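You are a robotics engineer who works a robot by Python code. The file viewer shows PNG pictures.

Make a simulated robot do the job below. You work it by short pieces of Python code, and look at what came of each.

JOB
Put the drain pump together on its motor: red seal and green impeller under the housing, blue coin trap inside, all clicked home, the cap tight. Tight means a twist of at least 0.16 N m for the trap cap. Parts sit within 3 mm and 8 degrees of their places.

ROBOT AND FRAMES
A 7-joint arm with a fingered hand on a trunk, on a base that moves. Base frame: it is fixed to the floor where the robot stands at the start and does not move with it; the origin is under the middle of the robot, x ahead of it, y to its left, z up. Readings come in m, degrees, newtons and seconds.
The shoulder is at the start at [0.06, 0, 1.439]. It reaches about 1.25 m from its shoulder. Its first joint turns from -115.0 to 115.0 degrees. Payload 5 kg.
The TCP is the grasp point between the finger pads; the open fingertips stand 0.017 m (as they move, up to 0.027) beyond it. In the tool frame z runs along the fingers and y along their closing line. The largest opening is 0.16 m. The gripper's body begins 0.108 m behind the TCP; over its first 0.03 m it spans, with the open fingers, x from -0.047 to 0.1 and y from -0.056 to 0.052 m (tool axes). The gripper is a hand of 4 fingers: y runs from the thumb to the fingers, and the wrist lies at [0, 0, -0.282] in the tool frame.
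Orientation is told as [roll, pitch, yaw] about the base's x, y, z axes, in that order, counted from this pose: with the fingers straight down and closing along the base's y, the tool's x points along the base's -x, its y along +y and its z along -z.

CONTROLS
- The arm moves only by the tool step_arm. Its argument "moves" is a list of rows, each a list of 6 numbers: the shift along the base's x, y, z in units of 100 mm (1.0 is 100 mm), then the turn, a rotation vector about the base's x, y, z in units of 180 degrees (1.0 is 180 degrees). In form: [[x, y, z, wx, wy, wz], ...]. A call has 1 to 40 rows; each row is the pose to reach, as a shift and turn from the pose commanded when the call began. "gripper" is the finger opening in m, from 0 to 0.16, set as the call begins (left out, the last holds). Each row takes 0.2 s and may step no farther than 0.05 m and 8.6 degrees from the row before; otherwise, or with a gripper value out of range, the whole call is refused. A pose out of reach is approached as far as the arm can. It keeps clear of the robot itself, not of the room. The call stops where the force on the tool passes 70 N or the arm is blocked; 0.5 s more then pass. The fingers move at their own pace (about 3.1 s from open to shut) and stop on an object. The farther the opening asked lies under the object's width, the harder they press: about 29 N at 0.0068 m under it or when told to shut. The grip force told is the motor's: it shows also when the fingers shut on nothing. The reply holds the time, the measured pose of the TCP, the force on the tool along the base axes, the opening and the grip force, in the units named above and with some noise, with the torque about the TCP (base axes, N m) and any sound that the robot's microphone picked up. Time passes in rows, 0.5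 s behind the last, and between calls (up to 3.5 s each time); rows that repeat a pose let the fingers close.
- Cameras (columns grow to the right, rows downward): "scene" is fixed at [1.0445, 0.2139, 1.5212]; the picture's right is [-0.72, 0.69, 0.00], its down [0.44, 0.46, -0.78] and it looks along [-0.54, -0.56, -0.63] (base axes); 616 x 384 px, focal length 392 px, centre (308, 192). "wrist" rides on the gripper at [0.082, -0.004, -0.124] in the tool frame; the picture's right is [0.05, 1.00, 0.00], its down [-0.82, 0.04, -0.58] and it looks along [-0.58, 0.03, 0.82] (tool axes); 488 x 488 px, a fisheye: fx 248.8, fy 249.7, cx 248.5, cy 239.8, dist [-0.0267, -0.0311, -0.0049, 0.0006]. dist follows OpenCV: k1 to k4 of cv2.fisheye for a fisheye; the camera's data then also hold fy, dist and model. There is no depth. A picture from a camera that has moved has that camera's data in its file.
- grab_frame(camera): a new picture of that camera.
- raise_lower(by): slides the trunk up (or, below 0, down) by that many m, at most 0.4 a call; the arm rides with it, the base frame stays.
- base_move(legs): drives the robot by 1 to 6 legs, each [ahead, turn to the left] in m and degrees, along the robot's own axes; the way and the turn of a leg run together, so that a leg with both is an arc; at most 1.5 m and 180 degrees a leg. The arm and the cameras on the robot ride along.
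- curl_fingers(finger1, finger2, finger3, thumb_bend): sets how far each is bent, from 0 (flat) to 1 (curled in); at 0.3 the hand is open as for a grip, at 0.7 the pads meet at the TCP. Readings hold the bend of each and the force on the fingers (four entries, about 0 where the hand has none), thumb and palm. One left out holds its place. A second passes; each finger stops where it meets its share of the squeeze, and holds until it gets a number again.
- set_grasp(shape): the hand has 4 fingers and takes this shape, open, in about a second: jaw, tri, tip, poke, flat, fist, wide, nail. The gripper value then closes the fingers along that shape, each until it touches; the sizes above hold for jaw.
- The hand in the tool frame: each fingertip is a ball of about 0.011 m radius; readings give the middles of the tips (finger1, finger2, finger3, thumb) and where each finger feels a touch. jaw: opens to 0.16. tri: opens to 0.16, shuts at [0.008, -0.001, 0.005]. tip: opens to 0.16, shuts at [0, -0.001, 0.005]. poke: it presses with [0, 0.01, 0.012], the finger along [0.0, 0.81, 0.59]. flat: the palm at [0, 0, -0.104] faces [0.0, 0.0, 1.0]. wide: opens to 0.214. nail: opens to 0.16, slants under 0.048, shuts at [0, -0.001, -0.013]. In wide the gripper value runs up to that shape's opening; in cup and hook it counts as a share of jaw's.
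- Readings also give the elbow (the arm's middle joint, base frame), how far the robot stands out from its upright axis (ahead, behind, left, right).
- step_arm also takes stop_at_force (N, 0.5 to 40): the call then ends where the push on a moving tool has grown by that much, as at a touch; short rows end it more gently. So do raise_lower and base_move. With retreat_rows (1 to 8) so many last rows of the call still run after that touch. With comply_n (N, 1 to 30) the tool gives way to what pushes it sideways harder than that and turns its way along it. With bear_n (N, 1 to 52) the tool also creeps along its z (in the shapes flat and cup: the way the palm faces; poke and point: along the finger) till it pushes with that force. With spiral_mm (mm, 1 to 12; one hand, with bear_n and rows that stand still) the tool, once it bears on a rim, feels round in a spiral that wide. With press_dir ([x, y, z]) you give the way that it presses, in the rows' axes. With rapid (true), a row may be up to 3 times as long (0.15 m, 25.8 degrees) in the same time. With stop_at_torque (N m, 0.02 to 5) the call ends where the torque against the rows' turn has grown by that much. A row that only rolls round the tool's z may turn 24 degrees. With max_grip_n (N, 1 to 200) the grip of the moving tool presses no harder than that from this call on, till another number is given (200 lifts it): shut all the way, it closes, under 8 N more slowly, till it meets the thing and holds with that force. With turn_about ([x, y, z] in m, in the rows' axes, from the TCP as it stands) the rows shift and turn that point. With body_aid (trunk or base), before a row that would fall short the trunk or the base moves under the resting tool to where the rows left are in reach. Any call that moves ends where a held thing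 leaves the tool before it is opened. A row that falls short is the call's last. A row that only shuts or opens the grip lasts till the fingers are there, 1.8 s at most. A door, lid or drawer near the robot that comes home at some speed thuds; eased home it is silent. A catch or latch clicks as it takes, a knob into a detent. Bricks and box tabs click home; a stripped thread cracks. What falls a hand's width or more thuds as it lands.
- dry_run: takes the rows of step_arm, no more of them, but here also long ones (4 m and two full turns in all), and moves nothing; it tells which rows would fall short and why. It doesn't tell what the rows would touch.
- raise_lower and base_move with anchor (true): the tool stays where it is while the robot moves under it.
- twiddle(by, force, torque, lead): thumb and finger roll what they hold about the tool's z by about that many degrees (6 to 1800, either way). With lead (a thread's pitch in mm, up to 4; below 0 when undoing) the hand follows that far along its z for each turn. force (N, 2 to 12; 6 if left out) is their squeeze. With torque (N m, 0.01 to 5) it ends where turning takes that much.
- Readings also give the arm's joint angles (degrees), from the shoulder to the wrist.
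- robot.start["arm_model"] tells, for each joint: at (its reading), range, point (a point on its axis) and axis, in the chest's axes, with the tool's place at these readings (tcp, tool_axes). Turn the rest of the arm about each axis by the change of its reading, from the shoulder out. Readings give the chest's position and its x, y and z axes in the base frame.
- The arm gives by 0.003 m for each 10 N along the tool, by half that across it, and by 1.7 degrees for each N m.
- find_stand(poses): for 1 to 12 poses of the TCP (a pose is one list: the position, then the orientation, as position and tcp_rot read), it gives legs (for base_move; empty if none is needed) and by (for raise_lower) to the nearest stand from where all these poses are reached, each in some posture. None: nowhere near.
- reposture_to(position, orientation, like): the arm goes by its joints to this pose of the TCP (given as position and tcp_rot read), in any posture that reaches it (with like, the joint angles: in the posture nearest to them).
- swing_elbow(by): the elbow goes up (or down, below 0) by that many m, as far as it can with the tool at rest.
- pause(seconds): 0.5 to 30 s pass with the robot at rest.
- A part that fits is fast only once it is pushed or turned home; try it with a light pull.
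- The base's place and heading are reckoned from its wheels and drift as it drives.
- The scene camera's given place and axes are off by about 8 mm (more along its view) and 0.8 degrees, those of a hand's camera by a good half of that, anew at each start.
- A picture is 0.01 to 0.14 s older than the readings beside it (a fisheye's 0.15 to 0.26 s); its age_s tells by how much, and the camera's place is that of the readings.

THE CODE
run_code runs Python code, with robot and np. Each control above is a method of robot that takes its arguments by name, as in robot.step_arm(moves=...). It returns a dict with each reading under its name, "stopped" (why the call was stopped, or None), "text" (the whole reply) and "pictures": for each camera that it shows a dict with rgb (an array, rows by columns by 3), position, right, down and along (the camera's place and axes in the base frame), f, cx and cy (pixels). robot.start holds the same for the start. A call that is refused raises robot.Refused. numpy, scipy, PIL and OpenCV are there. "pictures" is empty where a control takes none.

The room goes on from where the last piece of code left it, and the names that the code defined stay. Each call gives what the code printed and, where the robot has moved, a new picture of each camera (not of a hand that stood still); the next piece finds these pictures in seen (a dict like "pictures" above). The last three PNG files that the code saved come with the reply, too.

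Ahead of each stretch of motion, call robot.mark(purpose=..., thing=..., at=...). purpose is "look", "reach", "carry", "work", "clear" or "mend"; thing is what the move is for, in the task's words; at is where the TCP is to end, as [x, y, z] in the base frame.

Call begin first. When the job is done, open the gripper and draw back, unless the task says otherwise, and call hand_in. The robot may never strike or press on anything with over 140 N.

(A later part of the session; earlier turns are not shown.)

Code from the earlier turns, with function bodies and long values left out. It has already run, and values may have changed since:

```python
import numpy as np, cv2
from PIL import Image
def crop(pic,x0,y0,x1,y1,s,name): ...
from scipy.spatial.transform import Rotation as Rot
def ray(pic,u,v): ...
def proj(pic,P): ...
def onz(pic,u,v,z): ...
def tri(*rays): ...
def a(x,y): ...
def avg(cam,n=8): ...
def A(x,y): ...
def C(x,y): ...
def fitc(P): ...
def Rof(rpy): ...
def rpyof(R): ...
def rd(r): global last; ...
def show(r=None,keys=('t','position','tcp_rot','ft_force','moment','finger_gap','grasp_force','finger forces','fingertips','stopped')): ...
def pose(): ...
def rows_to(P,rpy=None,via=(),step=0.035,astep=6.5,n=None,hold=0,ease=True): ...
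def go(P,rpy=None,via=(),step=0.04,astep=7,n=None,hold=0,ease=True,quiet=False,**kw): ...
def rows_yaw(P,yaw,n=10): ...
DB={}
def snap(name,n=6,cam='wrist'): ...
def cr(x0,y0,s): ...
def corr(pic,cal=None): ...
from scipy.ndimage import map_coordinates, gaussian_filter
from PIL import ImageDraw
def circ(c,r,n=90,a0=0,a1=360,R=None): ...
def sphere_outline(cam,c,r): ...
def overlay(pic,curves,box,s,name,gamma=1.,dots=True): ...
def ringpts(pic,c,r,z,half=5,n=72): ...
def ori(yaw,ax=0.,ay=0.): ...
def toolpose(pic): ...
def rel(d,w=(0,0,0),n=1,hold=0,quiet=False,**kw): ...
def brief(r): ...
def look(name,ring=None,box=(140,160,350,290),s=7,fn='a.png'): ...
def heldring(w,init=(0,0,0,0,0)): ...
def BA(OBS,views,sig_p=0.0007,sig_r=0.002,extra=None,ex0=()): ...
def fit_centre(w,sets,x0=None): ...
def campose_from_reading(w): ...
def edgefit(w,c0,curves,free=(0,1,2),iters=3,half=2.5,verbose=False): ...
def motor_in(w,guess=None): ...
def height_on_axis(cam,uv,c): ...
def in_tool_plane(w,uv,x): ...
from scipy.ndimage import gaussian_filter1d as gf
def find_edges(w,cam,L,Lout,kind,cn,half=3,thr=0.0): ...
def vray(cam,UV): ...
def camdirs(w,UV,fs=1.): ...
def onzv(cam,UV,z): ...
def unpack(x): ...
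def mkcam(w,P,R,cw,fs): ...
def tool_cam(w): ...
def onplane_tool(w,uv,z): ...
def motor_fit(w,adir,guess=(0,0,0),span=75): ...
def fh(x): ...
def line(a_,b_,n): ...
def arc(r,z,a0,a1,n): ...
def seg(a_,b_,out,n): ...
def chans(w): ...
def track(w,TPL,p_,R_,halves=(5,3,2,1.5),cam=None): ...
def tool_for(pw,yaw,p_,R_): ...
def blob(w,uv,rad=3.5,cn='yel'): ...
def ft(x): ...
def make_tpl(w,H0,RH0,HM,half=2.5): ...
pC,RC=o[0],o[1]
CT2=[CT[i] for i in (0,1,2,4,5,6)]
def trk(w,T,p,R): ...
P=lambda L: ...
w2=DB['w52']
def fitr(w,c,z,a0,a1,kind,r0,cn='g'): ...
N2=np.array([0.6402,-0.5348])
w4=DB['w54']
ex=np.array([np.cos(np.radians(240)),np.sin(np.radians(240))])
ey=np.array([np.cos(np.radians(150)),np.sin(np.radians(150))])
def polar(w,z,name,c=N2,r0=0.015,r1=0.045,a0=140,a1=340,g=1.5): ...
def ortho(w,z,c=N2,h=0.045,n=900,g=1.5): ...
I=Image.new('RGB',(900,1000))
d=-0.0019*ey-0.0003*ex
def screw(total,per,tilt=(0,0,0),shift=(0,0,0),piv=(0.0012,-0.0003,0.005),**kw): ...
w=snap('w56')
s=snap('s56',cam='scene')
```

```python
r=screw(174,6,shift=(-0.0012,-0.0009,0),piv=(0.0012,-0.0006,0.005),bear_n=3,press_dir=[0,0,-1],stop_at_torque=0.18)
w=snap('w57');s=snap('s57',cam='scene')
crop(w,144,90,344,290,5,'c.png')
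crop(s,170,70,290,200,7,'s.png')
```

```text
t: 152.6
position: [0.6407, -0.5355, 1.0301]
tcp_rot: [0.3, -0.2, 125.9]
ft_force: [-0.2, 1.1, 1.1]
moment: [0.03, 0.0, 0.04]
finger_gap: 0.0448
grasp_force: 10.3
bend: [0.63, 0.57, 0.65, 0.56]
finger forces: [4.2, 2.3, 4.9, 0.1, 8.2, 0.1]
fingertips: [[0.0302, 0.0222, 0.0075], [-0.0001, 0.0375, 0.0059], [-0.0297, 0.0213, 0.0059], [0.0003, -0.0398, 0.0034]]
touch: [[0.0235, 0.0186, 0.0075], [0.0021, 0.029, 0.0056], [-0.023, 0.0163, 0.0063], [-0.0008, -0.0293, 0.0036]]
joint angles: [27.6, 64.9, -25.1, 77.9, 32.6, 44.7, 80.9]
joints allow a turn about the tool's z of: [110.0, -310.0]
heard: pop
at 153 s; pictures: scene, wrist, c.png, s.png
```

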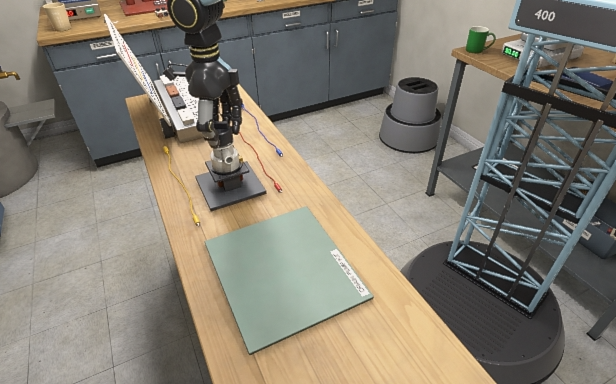

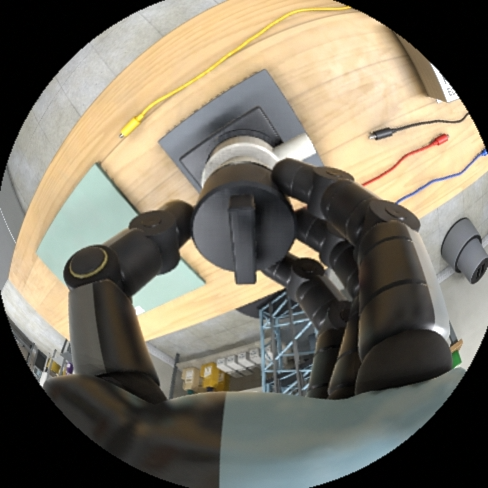

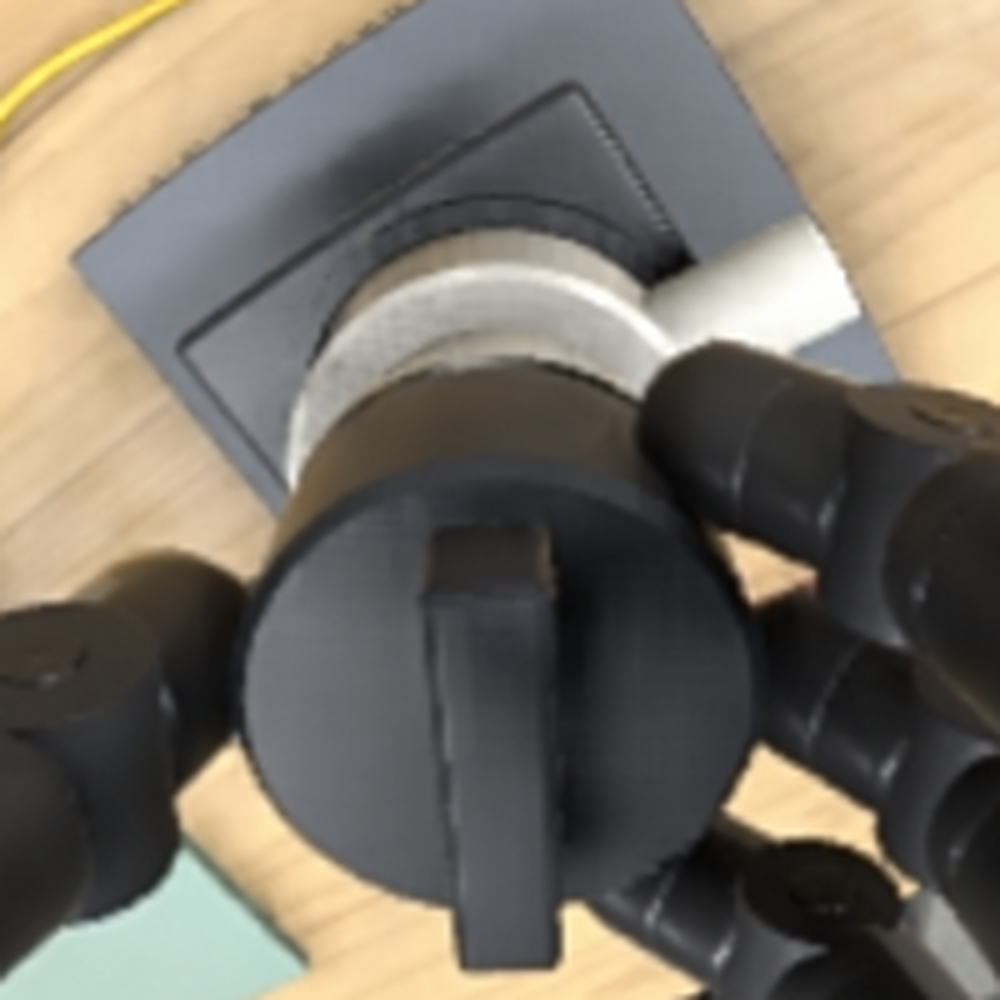

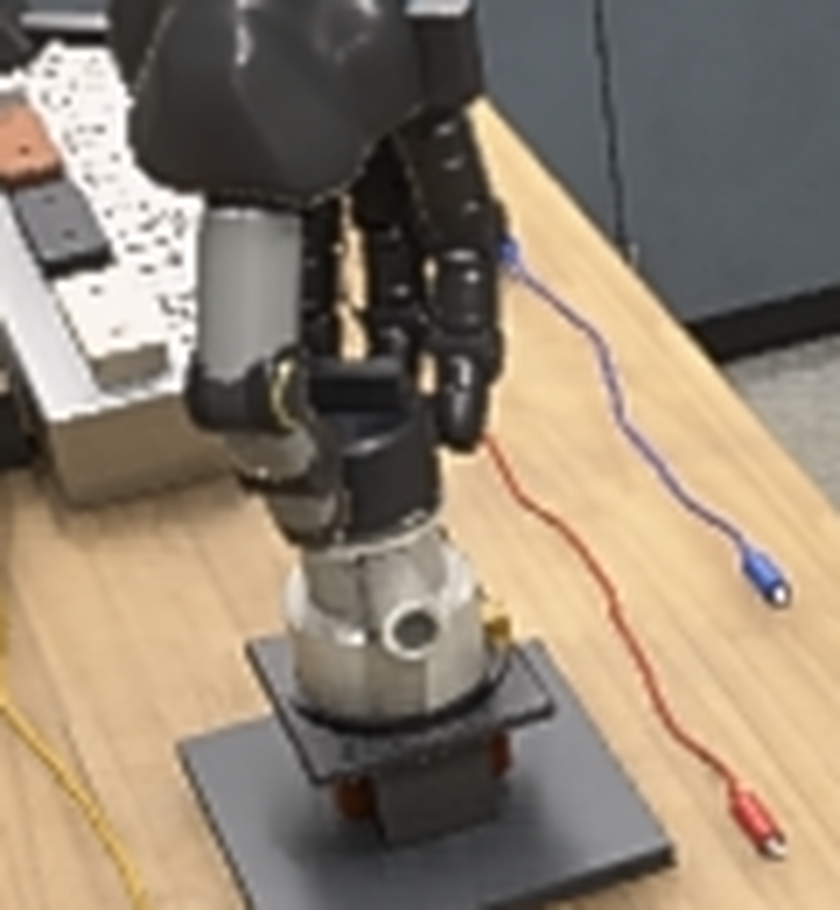

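```python
def strip(keys,box,s,name,gamma=1.):
    x0,y0,x1,y1=box;W=(x1-x0)*s;Hh=(y1-y0)*s;I=Image.new('RGB',(W*len(keys),Hh))
    for i,k in enumerate(keys):
        rgb=(255*(DB[k]['rgb']/255.)**gamma).astype(np.uint8)
        I.paste(Image.fromarray(rgb).crop(box).resize((W,Hh),Image.LANCZOS),(i*W,0))
    I.save(name)
s=snap('s57',n=16,cam='scene')
strip(['s_precap','s56','s57'],(200,125,256,195),9,'s.png')
w=DB['w57'];ortho(w,0.929,h=0.075,g=0.8).save('o.png');ortho(DB['w56'],0.929,h=0.075,g=0.8).save('o2.png')
print(r['text'])
```

```text
t: 152.6
position: [0.6407, -0.5355, 1.0301]
tcp_rot: [0.3, -0.2, 125.9]
ft_force: [-0.2, 1.1, 1.1]
moment: [0.03, 0.0, 0.04]
finger_gap: 0.0448
grasp_force: 10.3
shape: jaw
bend: [0.63, 0.57, 0.65, 0.56]
finger forces: [4.2, 2.3, 4.9, 0.1, 8.2, 0.1]
fingertips: [[0.0302, 0.0222, 0.0075], [-0.0001, 0.0375, 0.0059], [-0.0297, 0.0213, 0.0059], [0.0003, -0.0398, 0.0034]]
touch: [[0.0235, 0.0186, 0.0075], [0.0021, 0.029, 0.0056], [-0.023, 0.0163, 0.0063], [-0.0008, -0.0293, 0.0036]]
joint angles: [27.6, 64.9, -25.1, 77.9, 32.6, 44.7, 80.9]
elbow: [0.4667, -0.234, 1.6183]
joints allow a turn about the tool's z of: [110.0, -310.0]
trunk travel left (down, up): [-0.794, 0.196]
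robot x, y, heading: [0.0042, 0.0022, 0.1]
stands out: [0.721, 0.31, 0.35, 0.626]
chest position: [-0.0002, 0.0002, 1.4386]
chest axes: [[1.0, 0.0001, 0.0], [-0.0001, 1.0, -0.0002], [0.0, 0.0002, 1.0]]
heard: pop
at 153 s; pictures: s.png, o.png, o2.png
```

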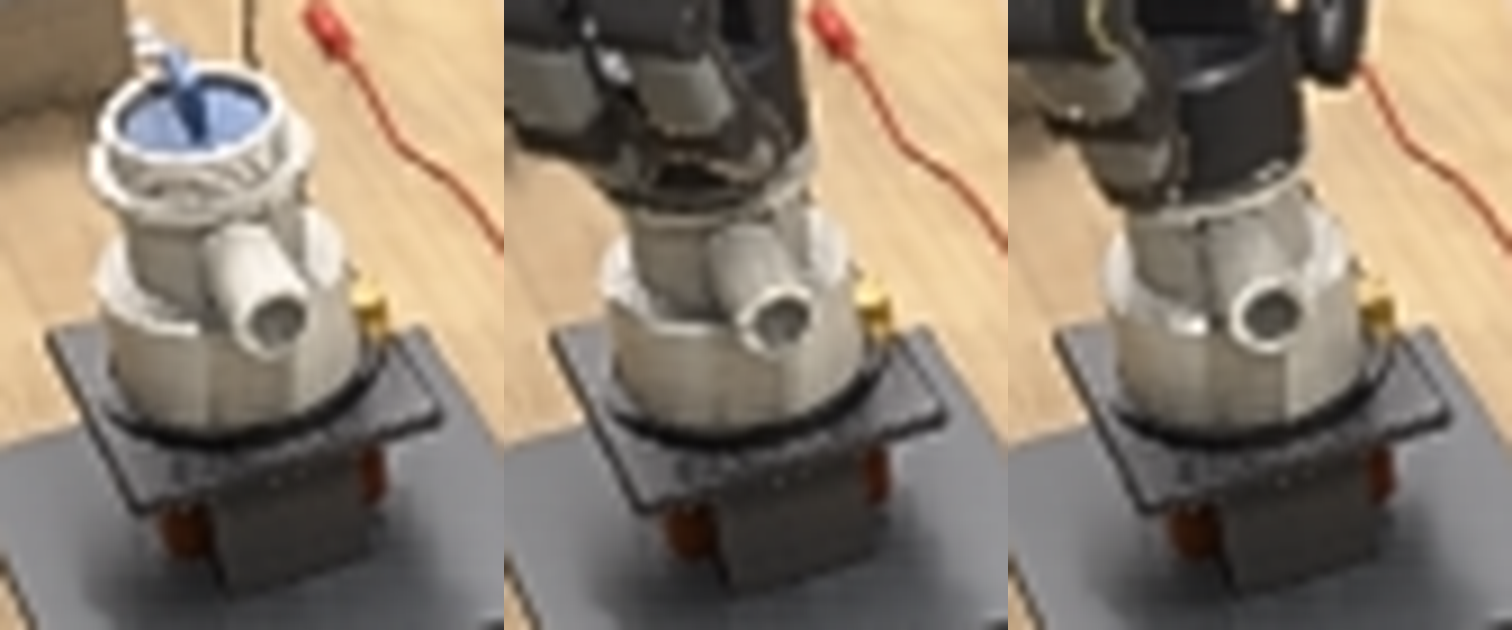

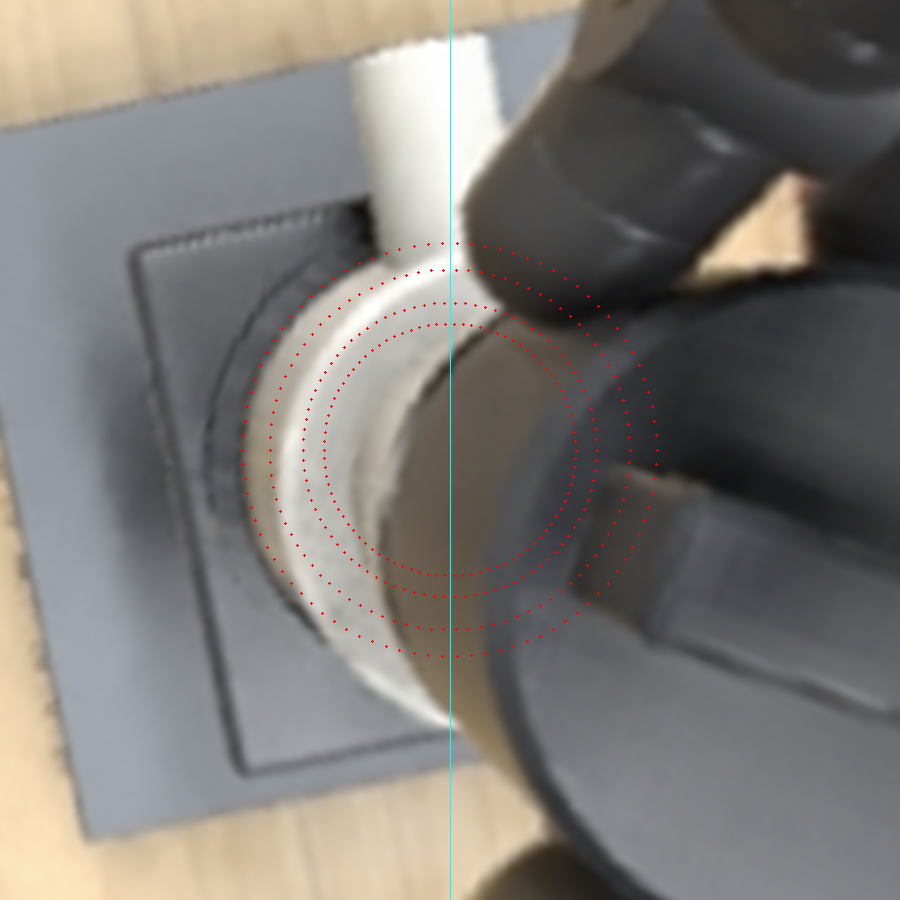

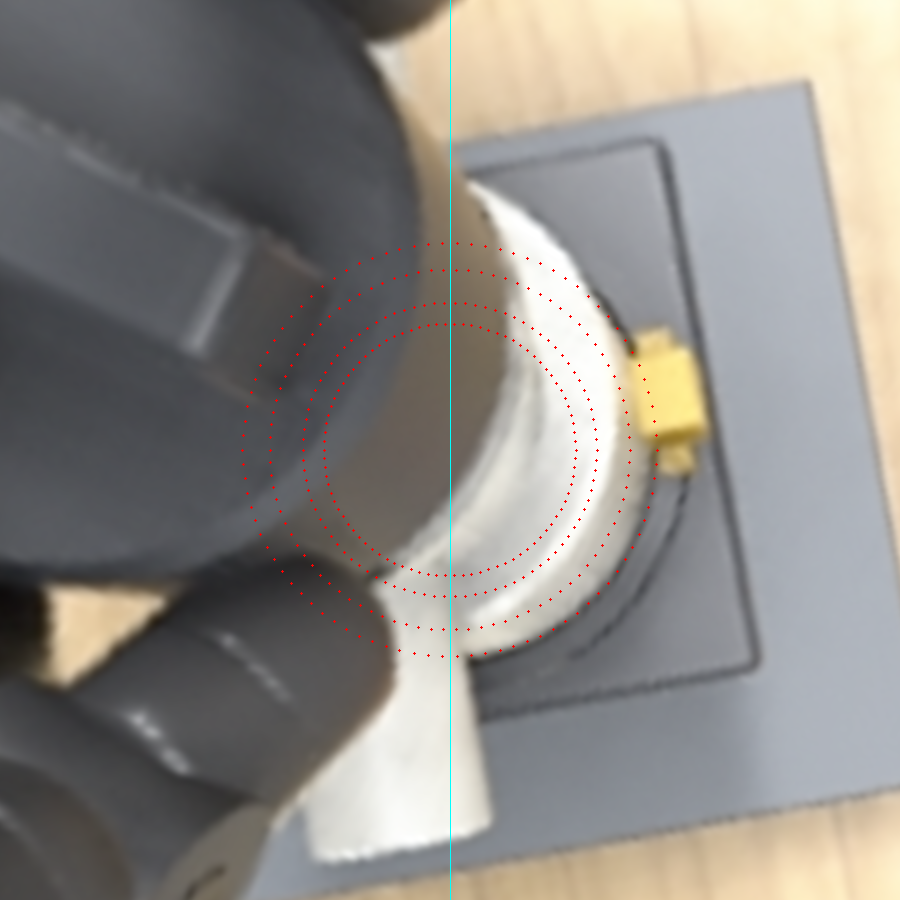

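```python
import cv2
A=DB['s55']['rgb'].astype(float);Bm=DB['s57']['rgb'].astype(float);A0=DB['s_precap']['rgb'].astype(float);A6=DB['s56']['rgb'].astype(float)
def shift_of(A,Bm,box,rng=3):
    x0,y0,x1,y1=box;yy,xx=np.mgrid[y0:y1:0.5,x0:x1:0.5]
    a=map_coordinates(A.mean(2),[yy,xx],order=3);a=(a-a.mean())/a.std();best=[]
    for dx in np.arange(-rng,rng+.01,0.1):
        for dy in np.arange(-rng,rng+.01,0.1):
            b=map_coordinates(Bm.mean(2)[y0-8:y1+8,x0-8:x1+8],[yy+dy-y0+8,xx+dx-x0+8],order=3);b=(b-b.mean())/b.std();best.append(((a*b).mean(),dx,dy))
    return np.round(max(best),2)
for nm,box in {'port':(226,156,235,165),'shoulderL':(210,153,221,164),'bottom':(212,167,236,176),'key':(238,154,245,164),'plate':(204,170,225,184)}.items():
    print(nm,'pre->56',shift_of(A0,A6,box,2),'56->57',shift_of(A6,Bm,box))
sc=corr(DB['s57'])
P=np.array([N2[0]+0.056*np.cos(np.radians(73)),N2[1]+0.056*np.sin(np.radians(73)),0.985])
P2=np.array([N2[0]+0.056*np.cos(np.radians(72)),N2[1]+0.056*np.sin(np.radians(72)),0.985])
u=proj(sc,np.array([P,P2,P+[0,0,0.001]]));print(u[0],'per deg cw',u[1]-u[0],'per mm up',u[2]-u[0])
D=np.clip(128+(Bm-A6)*2,0,255).astype(np.uint8);Image.fromarray(D).crop((200,125,256,195)).resize((56*14,70*14),Image.BICUBIC).save('d.png')
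crop(DB['w57'],190,110,330,210,8,'c.png')
```

```text
port pre->56 [0.94 0.   0.2 ] 56->57 [ 0.91 -1.5  -0.8 ]
shoulderL pre->56 [0.91 0.1  0.  ] 56->57 [ 0.88 -0.7  -0.6 ]
bottom pre->56 [0.99 0.   0.  ] 56->57 [ 0.97 -0.2   0.  ]
key pre->56 [1. 0. 0.] 56->57 [ 0.96 -0.3  -0.2 ]
plate pre->56 [1. 0. 0.] 56->57 [0.99 0.   0.  ]
[229.6092 158.942 ] per deg cw [-0.3975  0.1075] per mm up [-0.0601 -0.3471]
at 153 s; pictures: d.png, c.png
```

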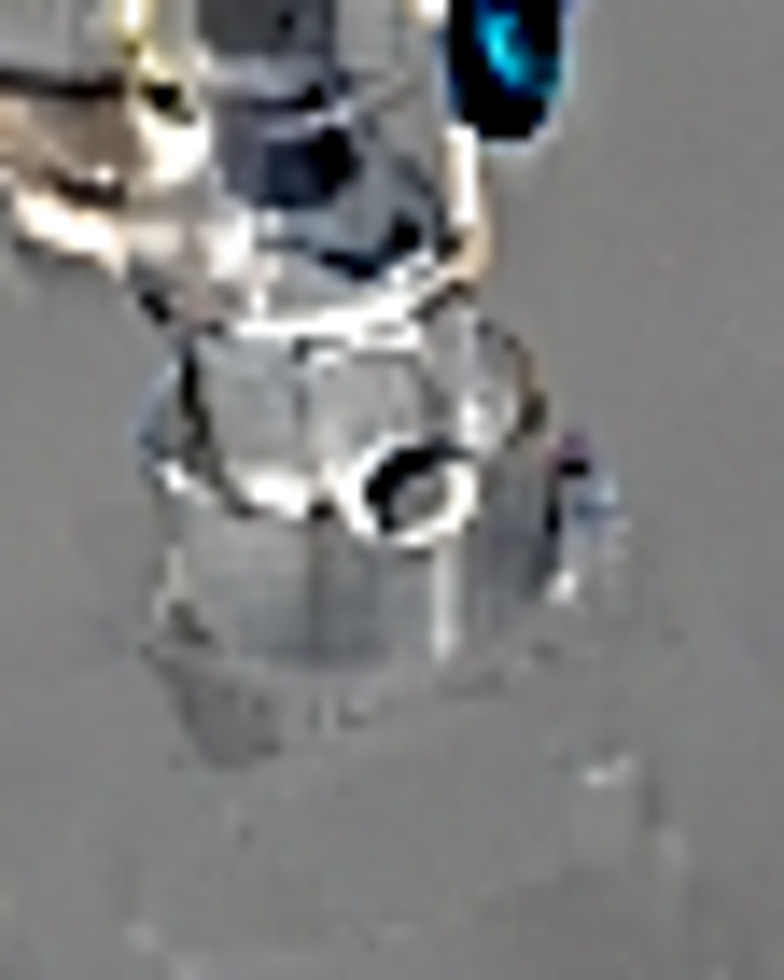

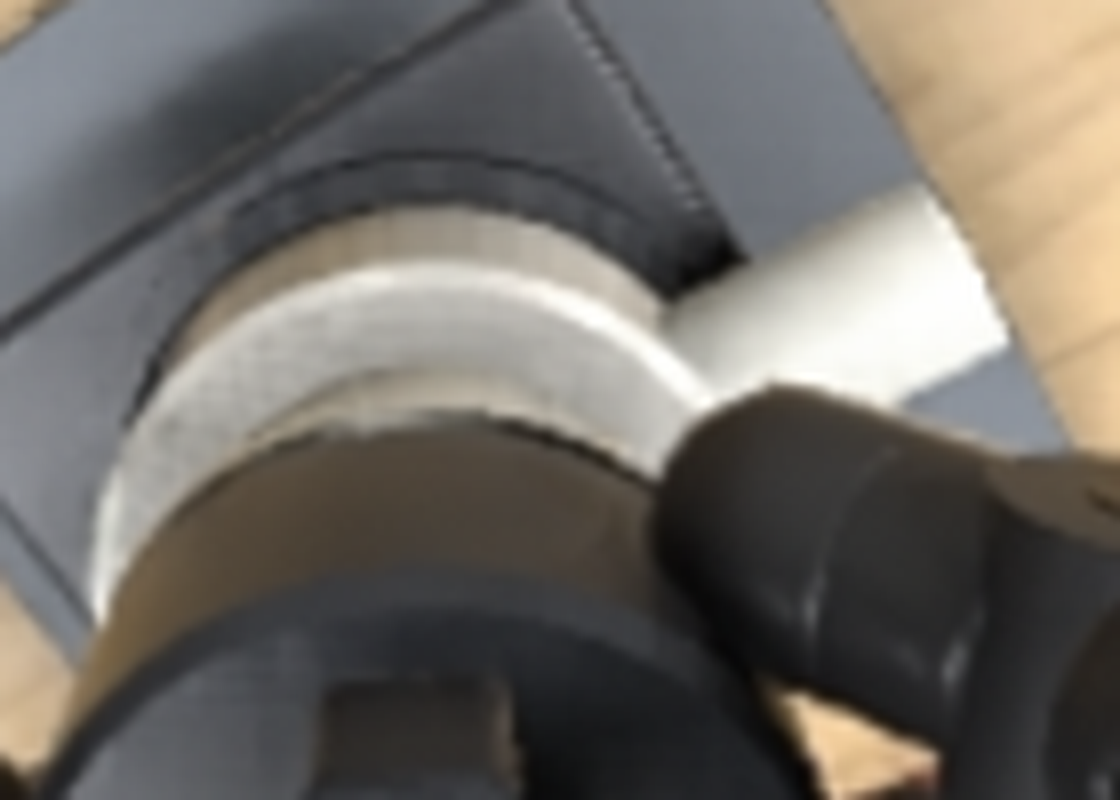

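```python
for k in ['s29','s31','s32','s33','s34','s40','s41','s42','s43','s44','s46','s48','s55','s56','s57']:
    print(k,DB[k]['tcp'].round(4),np.round(rpyof(DB[k]['R']),1),shift_of(A0,DB[k]['rgb'].astype(float),(226,156,235,165),2.5))
strip(['s31','s32','s33','s34'],(200,115,256,195),7,'s.png')
crop(DB['w29'],120,90,370,340,4,'c.png')
```

```text
s29 [ 0.7519 -0.3084  0.9568] [  0.2  -0.4 -42.2] [ 0.05 -2.5  -2.5 ]
s31 [ 0.7498 -0.3085  0.9817] [  0.2  -0.4 -42.3] [ 0.24 -1.3   2.5 ]
s32 [ 0.6436 -0.5341  1.0596] [  1.4   2.6 -75.9] [ 0.73 -2.5   1.6 ]
s33 [ 0.6399 -0.536   1.0281] [  1.4   2.4 -75.9] [ 0.39 -0.5  -2.5 ]
s34 [ 0.6412 -0.5341  1.0177] [  1.7   2.6 -75.8] [0.92 0.   0.2 ]
s40 [ 0.64   -0.5353  1.0922] [   0.9    1.6 -167.1] [0.98 0.   0.  ]
s41 [ 0.6406 -0.534   1.0763] [   0.9    1.6 -167.1] [0.98 0.   0.  ]
s42 [ 0.6411 -0.5344  1.0768] [   0.9    1.6 -167.1] [0.98 0.   0.1 ]
s43 [ 0.6407 -0.5343  1.0767] [   0.9    1.6 -167.1] [ 0.98 -0.1   0.1 ]
s44 [ 0.64   -0.5347  1.0291] [   0.9    1.6 -167.1] [0.98 0.   0.1 ]
s46 [ 0.6382 -0.5357  1.0282] [   0.9    1.4 -167.2] [ 0.99 -0.1   0.1 ]
s48 [ 0.6422 -0.5225  1.0746] [   1.1    1.7 -156.6] [1. 0. 0.]
s55 [ 0.6412 -0.5329  1.0331] [ 2.2  0.2 59.7] [0.97 0.   0.1 ]
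s56 [ 0.6419 -0.5353  1.0325] [ -0.   -0.3 -60.4] [0.94 0.   0.2 ]
s57 [ 0.6407 -0.5355  1.0301] [  0.3  -0.2 125.9] [ 0.89 -1.4  -0.7 ]
at 153 s; pictures: s.png, c.png
```

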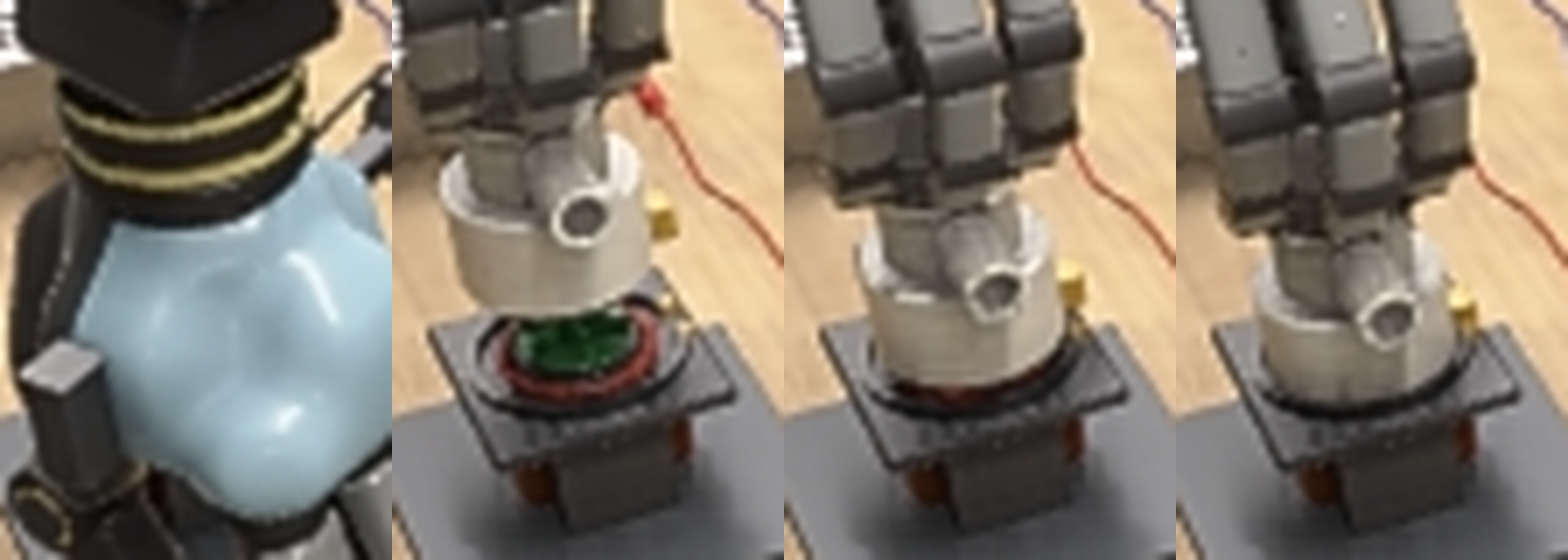

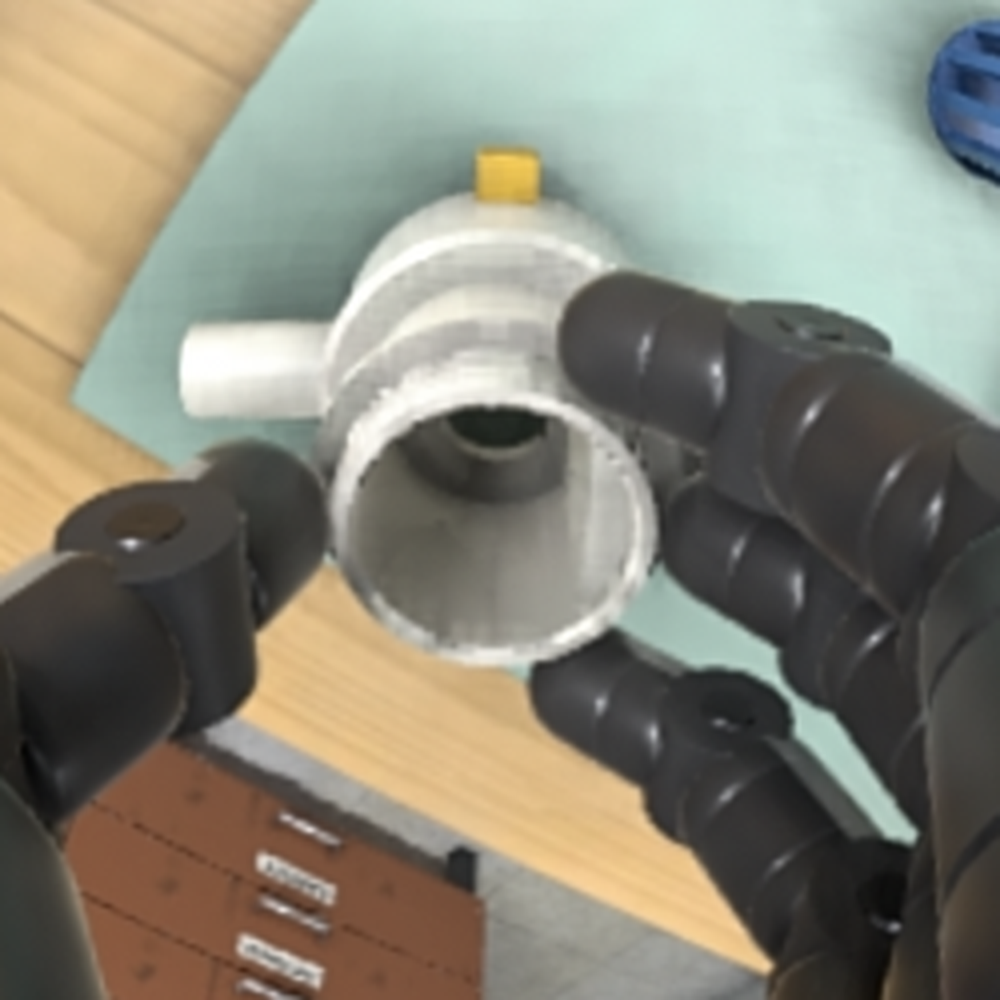

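```python
def radial(w,z=0.929,c=N2,half=0.022,n=440):
    cam=corr(w);d=cam['position'][:2]-c;D=np.linalg.norm(d);d/=D;t=np.array([d[1],-d[0]])
    U,V=np.meshgrid(np.linspace(-half,half,n),np.linspace(0.05,-0.005,550))
    XY=c+U[...,None]*t+V[...,None]*d
    X=np.concatenate([XY,np.full(U.shape+(1,),z)],-1).reshape(-1,3)
    uv=proj(cam,X);im=np.stack([map_coordinates(w['rgb'][...,k].astype(float),[uv[:,1],uv[:,0]],order=3) for k in range(3)],1).reshape(U.shape+(3,))
    return np.clip(im,0,255),D,cam['position'][2]
DB['w57']=snap('w57',n=12)
I=Image.new('RGB',(440*3,550))
for i,k in enumerate(['w55','w56','w57']):
    im,D,zc=radial(DB[k]);I.paste(Image.fromarray(im.astype(np.uint8)),(440*i,0))
    pr=im[:,205:235].mean((1,2));g=gf(pr,2,order=1);V=np.linspace(50,-5,550)
    pk=[j for j in range(3,547) if abs(g[j])>0.6 and abs(g[j])==np.abs(g[j-3:j+4]).max()]
    print(k,round(D,4),round(zc,4),[(round(V[j],1),round(g[j],1)) for j in pk])
I.save('o.png')
s=DB['s57'];strip(['s55','s56','s57'],(228,145,252,173),20,'s.png')
```

```text
w55 0.0746 1.1576 [(np.float64(27.2), np.float64(-1.1)), (np.float64(25.8), np.float64(3.6)), (np.float64(22.0), np.float64(-2.3)), (np.float64(19.9), np.float64(-1.1)), (np.float64(16.3), np.float64(-1.2)), (np.float64(12.9), np.float64(1.9)), (np.float64(6.4), np.float64(-4.6)), (np.float64(3.2), np.float64(-2.7))]
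w56 0.0758 1.1547 [(np.float64(40.4), np.float64(-1.8)), (np.float64(38.5), np.float64(2.2)), (np.float64(35.0), np.float64(-2.1)), (np.float64(33.6), np.float64(5.7)), (np.float64(30.8), np.float64(0.8)), (np.float64(27.8), np.float64(1.4)), (np.float64(26.1), np.float64(3.3)), (np.float64(23.2), np.float64(-2.2)), (np.float64(17.6), np.float64(-0.7)), (np.float64(11.4), np.float64(1.0)), (np.float64(7.7), np.float64(-2.7)), (np.float64(5.1), np.float64(-4.8))]
w57 0.0785 1.1538 [(np.float64(40.5), np.float64(-1.8)), (np.float64(39.2), np.float64(2.0)), (np.float64(35.7), np.float64(-1.1)), (np.float64(33.7), np.float64(4.6)), (np.float64(27.2), np.float64(3.5)), (np.float64(23.9), np.float64(-2.0)), (np.float64(20.1), np.float64(-0.9)), (np.float64(16.7), np.float64(-0.8)), (np.float64(12.8), np.float64(0.9)), (np.float64(9.2), np.float64(-5.1)), (np.float64(7.1), np.float64(-1.4))]
at 153 s; pictures: o.png, s.png
```

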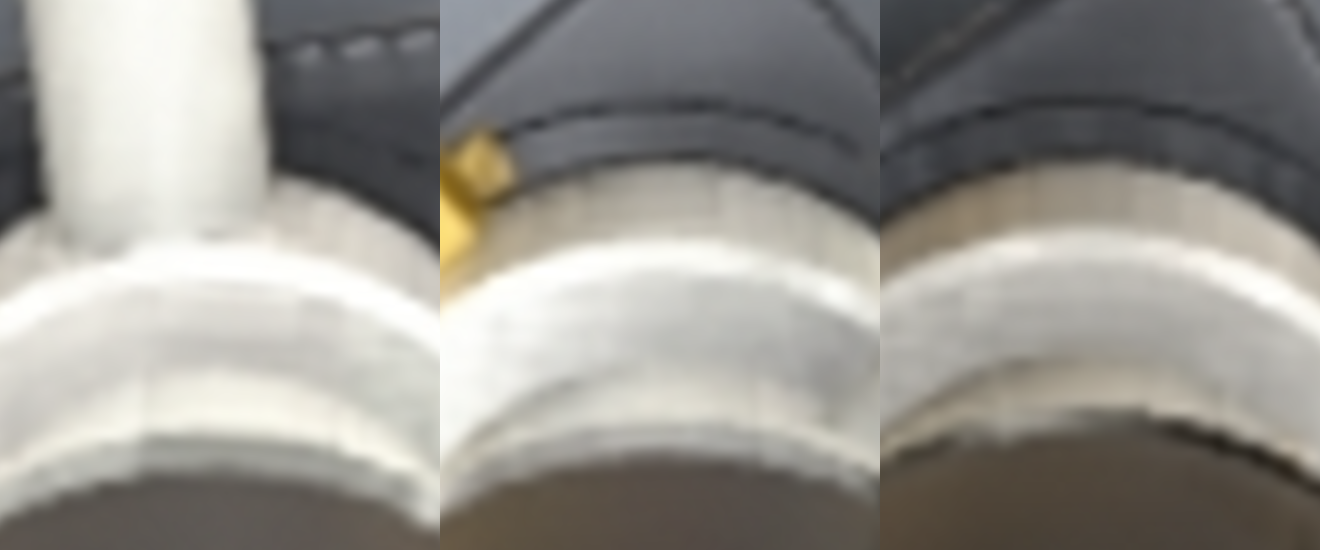

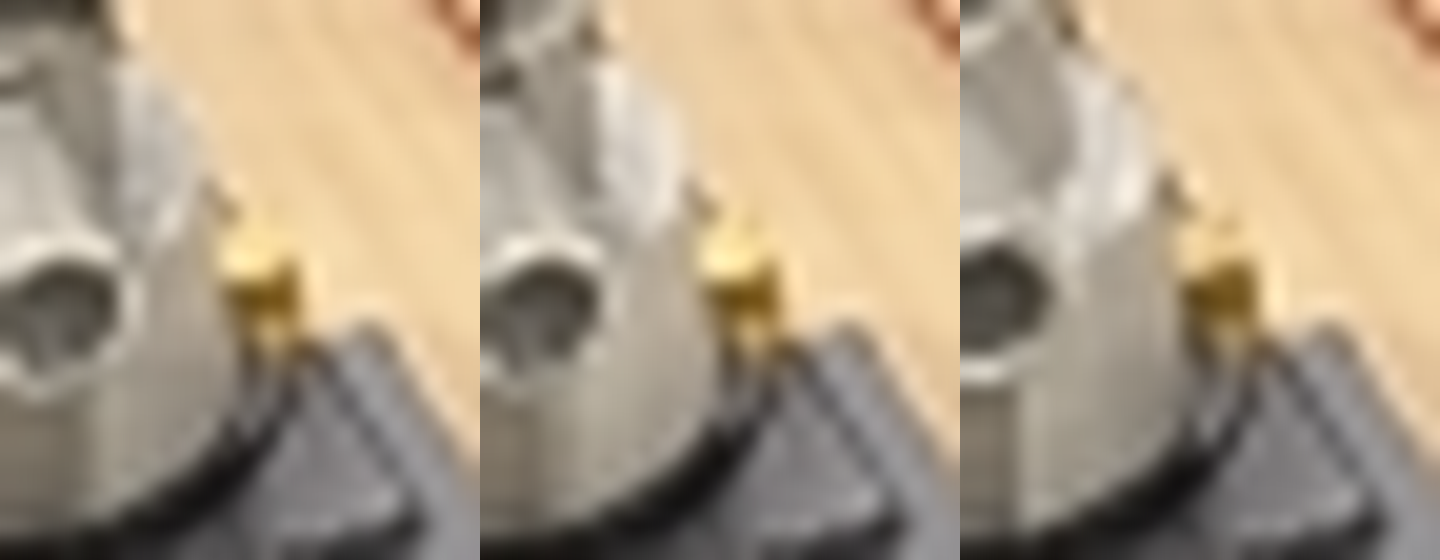

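```python
robot.mark(purpose='mend',thing='housing',at=[0.6394,-0.5339,1.028])
r=rel([-0.0013,0.0016,0],n=2,hold=10,bear_n=18,press_dir=[0,0,-1],max_grip_n=22)
w=snap('w58');s=snap('s58',n=12,cam='scene')
print('port',shift_of(A0,s['rgb'].astype(float),(226,156,235,165),2.5))
def prof(k):
    im,D,zc=radial(DB[k]);pr=im[:,205:235].mean((1,2));g=gf(pr,2,order=1);V=np.linspace(50,-5,550)
    pk=[j for j in range(3,547) if abs(g[j])>0.6 and abs(g[j])==np.abs(g[j-3:j+4]).max()]
    print(k,round(D,4),round(zc,4),[(float(round(V[j],1)),float(round(g[j],1))) for j in pk]);return im
I=Image.new('RGB',(880,550))
for i,k in enumerate(['w57','w58']):I.paste(Image.fromarray(prof(k).astype(np.uint8)),(440*i,0))
I.save('o.png');strip(['s56','s57','s58'],(200,125,256,195),9,'s.png')
```

```text
t: 155.2
position: [0.6384, -0.5353, 1.0294]
tcp_rot: [0.3, 0.0, 125.8]
ft_force: [-0.5, 3.5, 15.6]
mean force: [-0.29, 3.55, 16.75]
moment: [0.04, -0.06, -0.03]
finger_gap: 0.0445
grasp_force: 22.0
bend: [0.64, 0.57, 0.66, 0.56]
finger forces: [8.5, 6.9, 7.7, 0.1, 22.0, 0.0]
fingertips: [[0.0295, 0.0223, 0.0059], [-0.0004, 0.037, 0.0066], [-0.0295, 0.0194, 0.0044], [0.0003, -0.0398, 0.0034]]
touch: [[0.024, 0.0168, 0.0064], [0.0005, 0.0288, 0.0062], [-0.0231, 0.0172, 0.0042], [-0.0021, -0.0312, 0.0037]]
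joint angles: [27.6, 64.9, -24.9, 78.2, 32.8, 44.2, 80.7]
joints allow a turn about the tool's z of: [110.0, -310.0]
port [ 0.92 -0.9   0.1 ]
w57 0.0785 1.1538 [(40.5, -1.8), (39.2, 2.0), (35.7, -1.1), (33.7, 4.6), (27.2, 3.5), (23.9, -2.0), (20.1, -0.9), (16.7, -0.8), (12.8, 0.9), (9.2, -5.1), (7.1, -1.4)]
w58 0.0757 1.1515 [(40.2, -2.2), (38.8, 2.7), (35.5, -0.9), (33.6, 3.6), (26.1, 3.4), (23.7, -1.6), (18.7, -0.8), (14.4, -1.7), (12.4, 1.4), (7.3, -3.5), (4.8, -1.6)]
at 155 s; pictures: scene, wrist, o.png, s.png
```

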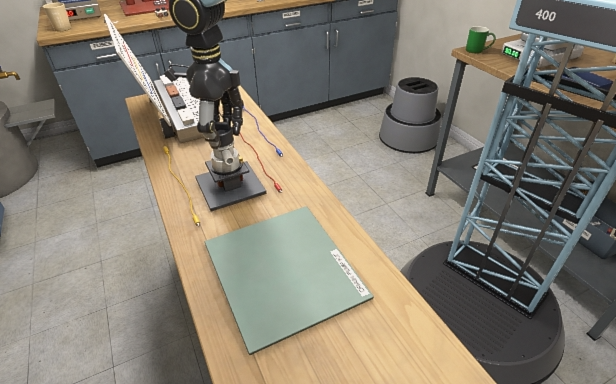

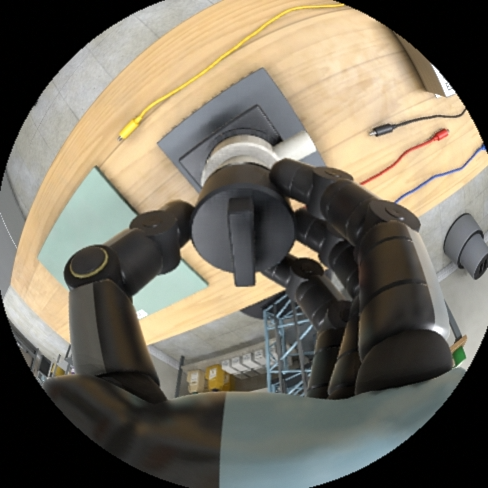

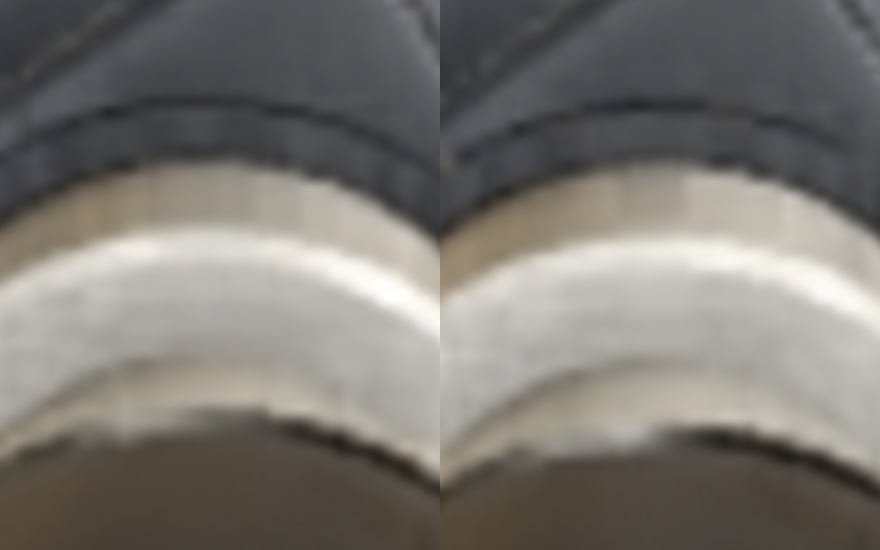

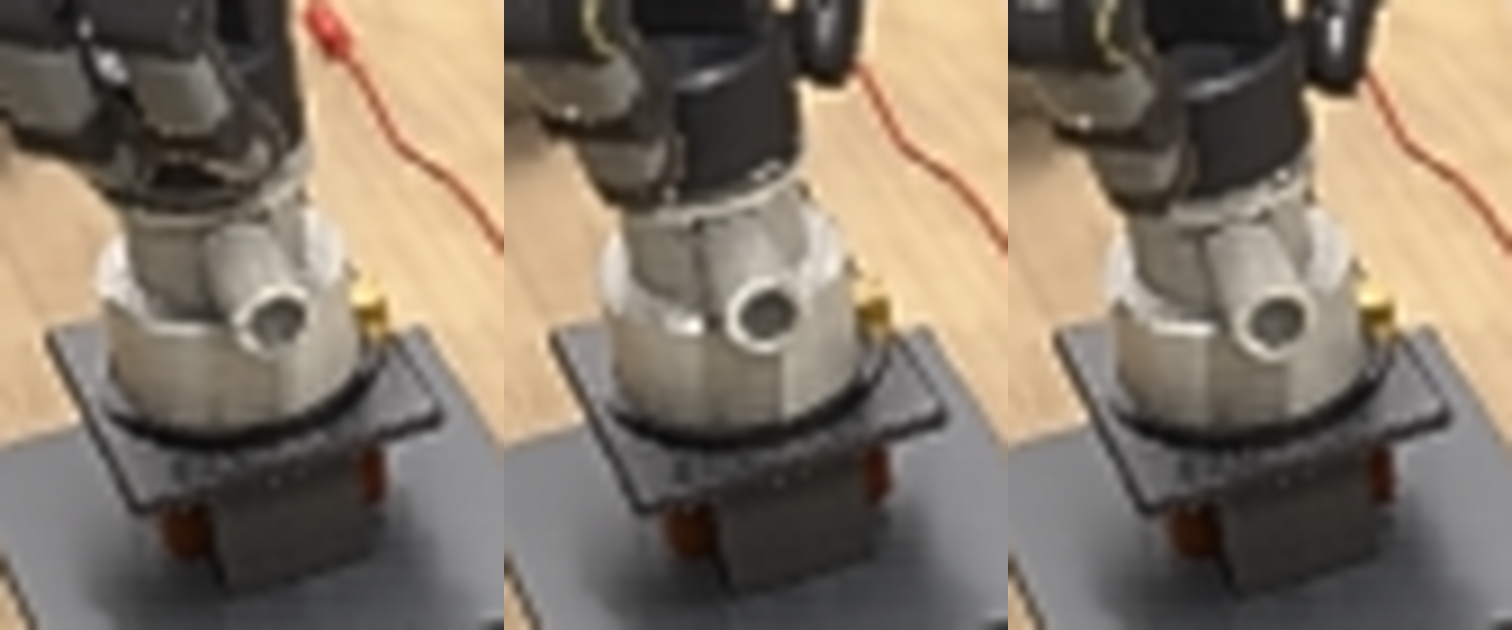

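```python
sc=corr(DB['s58'])
def unwrap(s,c=N2,r=0.030,a0=10,a1=130,z0=0.99,z1=1.05):
    cam=corr(s);A=np.radians(np.linspace(a0,a1,315));Z=np.linspace(z1,z0,300)
    X=np.stack([c[0]+r*np.cos(A)+0*Z[:,None],c[1]+r*np.sin(A)+0*Z[:,None],Z[:,None]+0*A],-1).reshape(-1,3)
    uv=proj(cam,X);im=np.stack([map_coordinates(s['rgb'][...,k].astype(float),[uv[:,1],uv[:,0]],order=3) for k in range(3)],1).reshape(300,315,3)
    return np.clip(im,0,255)
I=Image.new('RGB',(315*3,600))
for i,k in enumerate(['s_precap','s53','s55','s56','s57','s58']):
    im=unwrap(DB[k]);I.paste(Image.fromarray(im.astype(np.uint8)),(315*(i%3),300*(i//3)))
    for (a,b) in ((90,130),(150,190)):
        pr=im[:,a:b].mean((1,2));g=gf(pr,3,order=1);Z=np.linspace(1.05,0.99,300)
        print(k,a,[(float(round(Z[j],4)),float(round(g[j],1))) for j in range(5,295) if abs(g[j])>1.0 and abs(g[j])==np.abs(g[j-5:j+6]).max()])
I.resize((1260,800)).save('o.png')
for k in ('w55','w56','w57','w58'):
    o=trk(DB[k],CT2,pC,RC);print(k,o[0].round(4),o[1][:,2].round(3),round(float(np.degrees(np.arctan2(o[1][1,0],-o[1][0,0]))),1),o[2:4])
```

```text
s_precap 90 [(1.0472, 2.4), (1.043, -6.3), (1.0378, 3.7), (1.0311, 1.2), (1.0213, 5.1), (1.0179, -3.6), (1.0127, -3.6), (1.0089, 2.3), (1.0044, -1.1), (1.0018, 1.4), (0.9984, -5.2), (0.994, 2.1)]
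s_precap 150 [(1.0466, 3.5), (1.0428, -9.5), (1.0378, 6.1), (1.0209, 4.8), (1.0171, -4.4), (1.0055, 1.5), (1.0012, -2.4), (0.996, 4.3)]
s53 90 [(1.049, -3.5), (1.0153, 3.3), (1.0051, -1.9), (1.0018, 4.3), (0.9982, -6.1), (0.994, 2.1)]
s53 150 [(1.0462, -4.8), (1.0165, 4.5), (1.0105, 2.7), (0.9956, 2.5)]
s55 90 [(1.0482, 2.2), (1.0432, -3.7), (1.0097, 1.8), (1.0026, 4.8), (0.9984, -6.6), (0.994, 2.7)]
s55 150 [(1.047, 1.6), (1.0406, -5.5), (1.0097, 2.6), (1.0057, 2.4), (1.0008, -1.3), (0.9962, 3.2)]
s56 90 [(1.0484, 2.7), (1.0448, -1.2), (1.0299, 1.1), (1.0263, -3.8), (1.0217, 2.6), (1.0179, -3.0), (1.0095, 1.5), (1.0016, 5.1), (0.998, -3.3), (0.9944, 1.5)]
s56 150 [(1.0482, 1.7), (1.0291, -2.4), (1.0165, 2.9), (1.0105, -2.3), (1.0022, 2.9), (0.9962, 3.4)]
s57 90 [(1.0398, -1.6), (1.0133, -1.1), (1.0095, 1.2), (1.0044, 6.2), (1.0002, -4.5), (0.9956, 1.3)]
s57 150 [(1.0444, 5.6), (1.0404, -5.3), (1.0051, 5.8), (1.001, -3.8), (0.9976, 1.7)]
s58 90 [(1.037, -1.1), (1.0059, 3.8), (0.9984, -5.1), (0.9946, 2.4)]
s58 150 [(1.0414, 5.3), (1.0376, -5.4), (1.0071, 4.9), (0.999, -2.8), (0.9954, 2.9)]
w55 [0.0012 0.0004 0.023 ] [ 0.031  0.012 -0.999] 6.4 (np.float64(0.20286387634476127), 50)
w56 [ 0.0014 -0.0016  0.0235] [ 0.005  0.01  -1.   ] 4.0 (np.float64(0.22561781327683167), 55)
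w57 [ 0.0026 -0.0015  0.0211] [ 0.046  0.057 -0.997] 0.7 (np.float64(0.2348918393961909), 53)
w58 [ 0.003  -0.0014  0.0197] [ 0.011  0.043 -0.999] 1.0 (np.float64(0.23635433301489167), 48)
at 155 s; pictures: o.png
```

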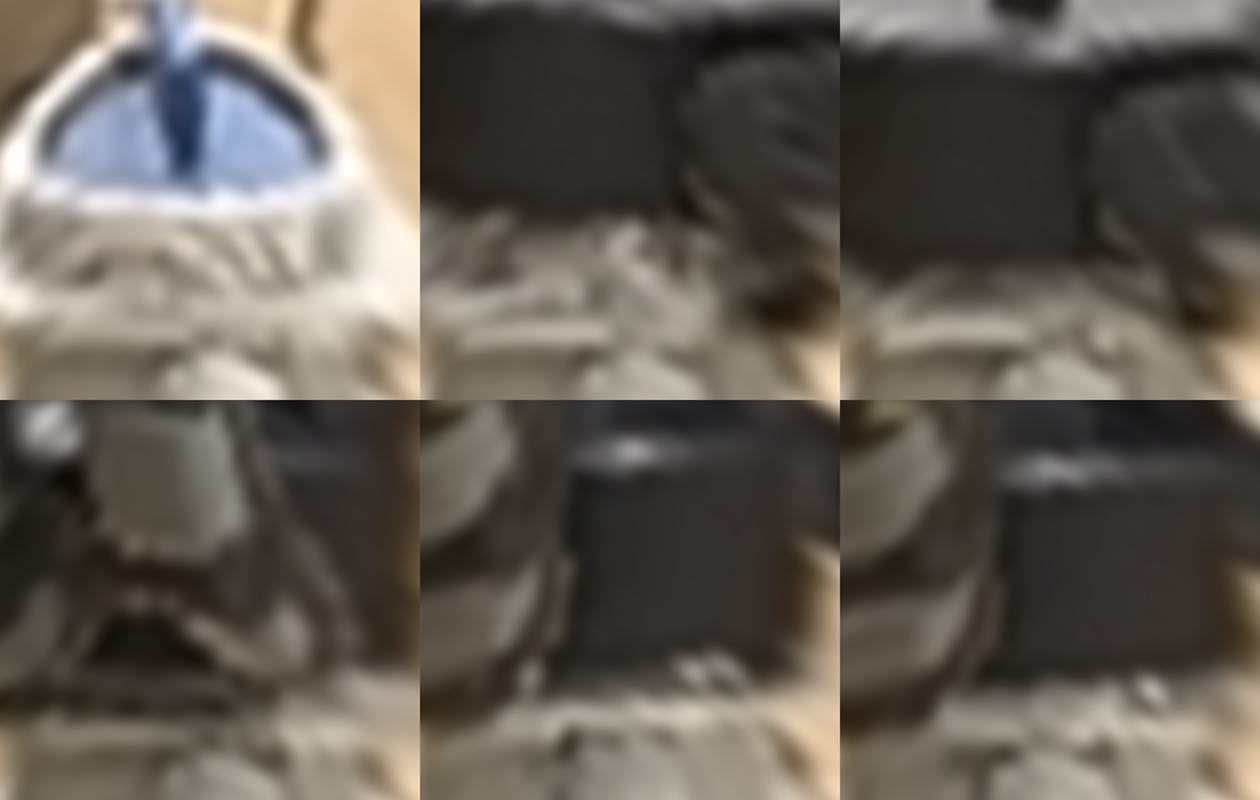

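```python
robot.mark(purpose='mend',thing='housing',at=[0.639,-0.534,1.048])
r=rel([0,0.0008,0.009],n=3,hold=2)
fz=r['ft_force'][2]
if fz>-3:
    r=rel([0,0,0.016],w=(0,0,2),n=3,hold=2)
w=snap('w59',n=10);s=snap('s59',n=12,cam='scene')
strip(['s58','s59'],(195,105,260,195),10,'s.png')
crop(w,160,90,340,290,5,'c.png')
```

```text
t: 156.3
position: [0.6387, -0.5347, 1.0291]
tcp_rot: [0.4, -0.2, 126.0]
ft_force: [0.8, 0.0, -0.3]
mean force: [0.15, 0.41, -0.66]
moment: [0.03, 0.05, -0.01]
finger_gap: 0.0442
grasp_force: 22.3
bend: [0.64, 0.57, 0.65, 0.56]
finger forces: [9.4, 6.9, 7.0, 0.0, 20.0, 0.0]
fingertips: [[0.0297, 0.0229, 0.0062], [-0.0004, 0.037, 0.0066], [-0.0298, 0.0204, 0.0064], [0.0003, -0.0398, 0.0034]]
touch: [[0.0243, 0.0187, 0.005], [0.0005, 0.0293, 0.0061], [-0.0236, 0.0167, 0.0059], [-0.0023, -0.0302, 0.0046]]
joint angles: [27.5, 64.7, -25.0, 78.4, 32.6, 44.4, 80.7]
joints allow a turn about the tool's z of: [110.0, -310.0]
t: 157.6
position: [0.6395, -0.5336, 1.0468]
tcp_rot: [0.2, -0.1, 127.8]
ft_force: [0.8, 0.1, -2.3]
mean force: [0.22, 0.34, -1.51]
moment: [0.0, -0.01, 0.0]
finger_gap: 0.0442
grasp_force: 21.8
bend: [0.64, 0.57, 0.65, 0.56]
finger forces: [9.7, 6.7, 7.0, 0.0, 20.0, 0.0]
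fingertips: [[0.0297, 0.0229, 0.0062], [-0.0004, 0.037, 0.0066], [-0.0298, 0.0204, 0.0064], [-0.0006, -0.039, 0.0043]]
touch: [[0.0239, 0.018, 0.0062], [0.0012, 0.029, 0.0058], [-0.0233, 0.017, 0.0059], [-0.002, -0.0296, 0.0035]]
joint angles: [27.6, 63.3, -24.9, 78.9, 31.8, 45.1, 79.1]
joints allow a turn about the tool's z of: [110.0, -310.0]
at 158 s; pictures: scene, wrist, s.png, c.png
```

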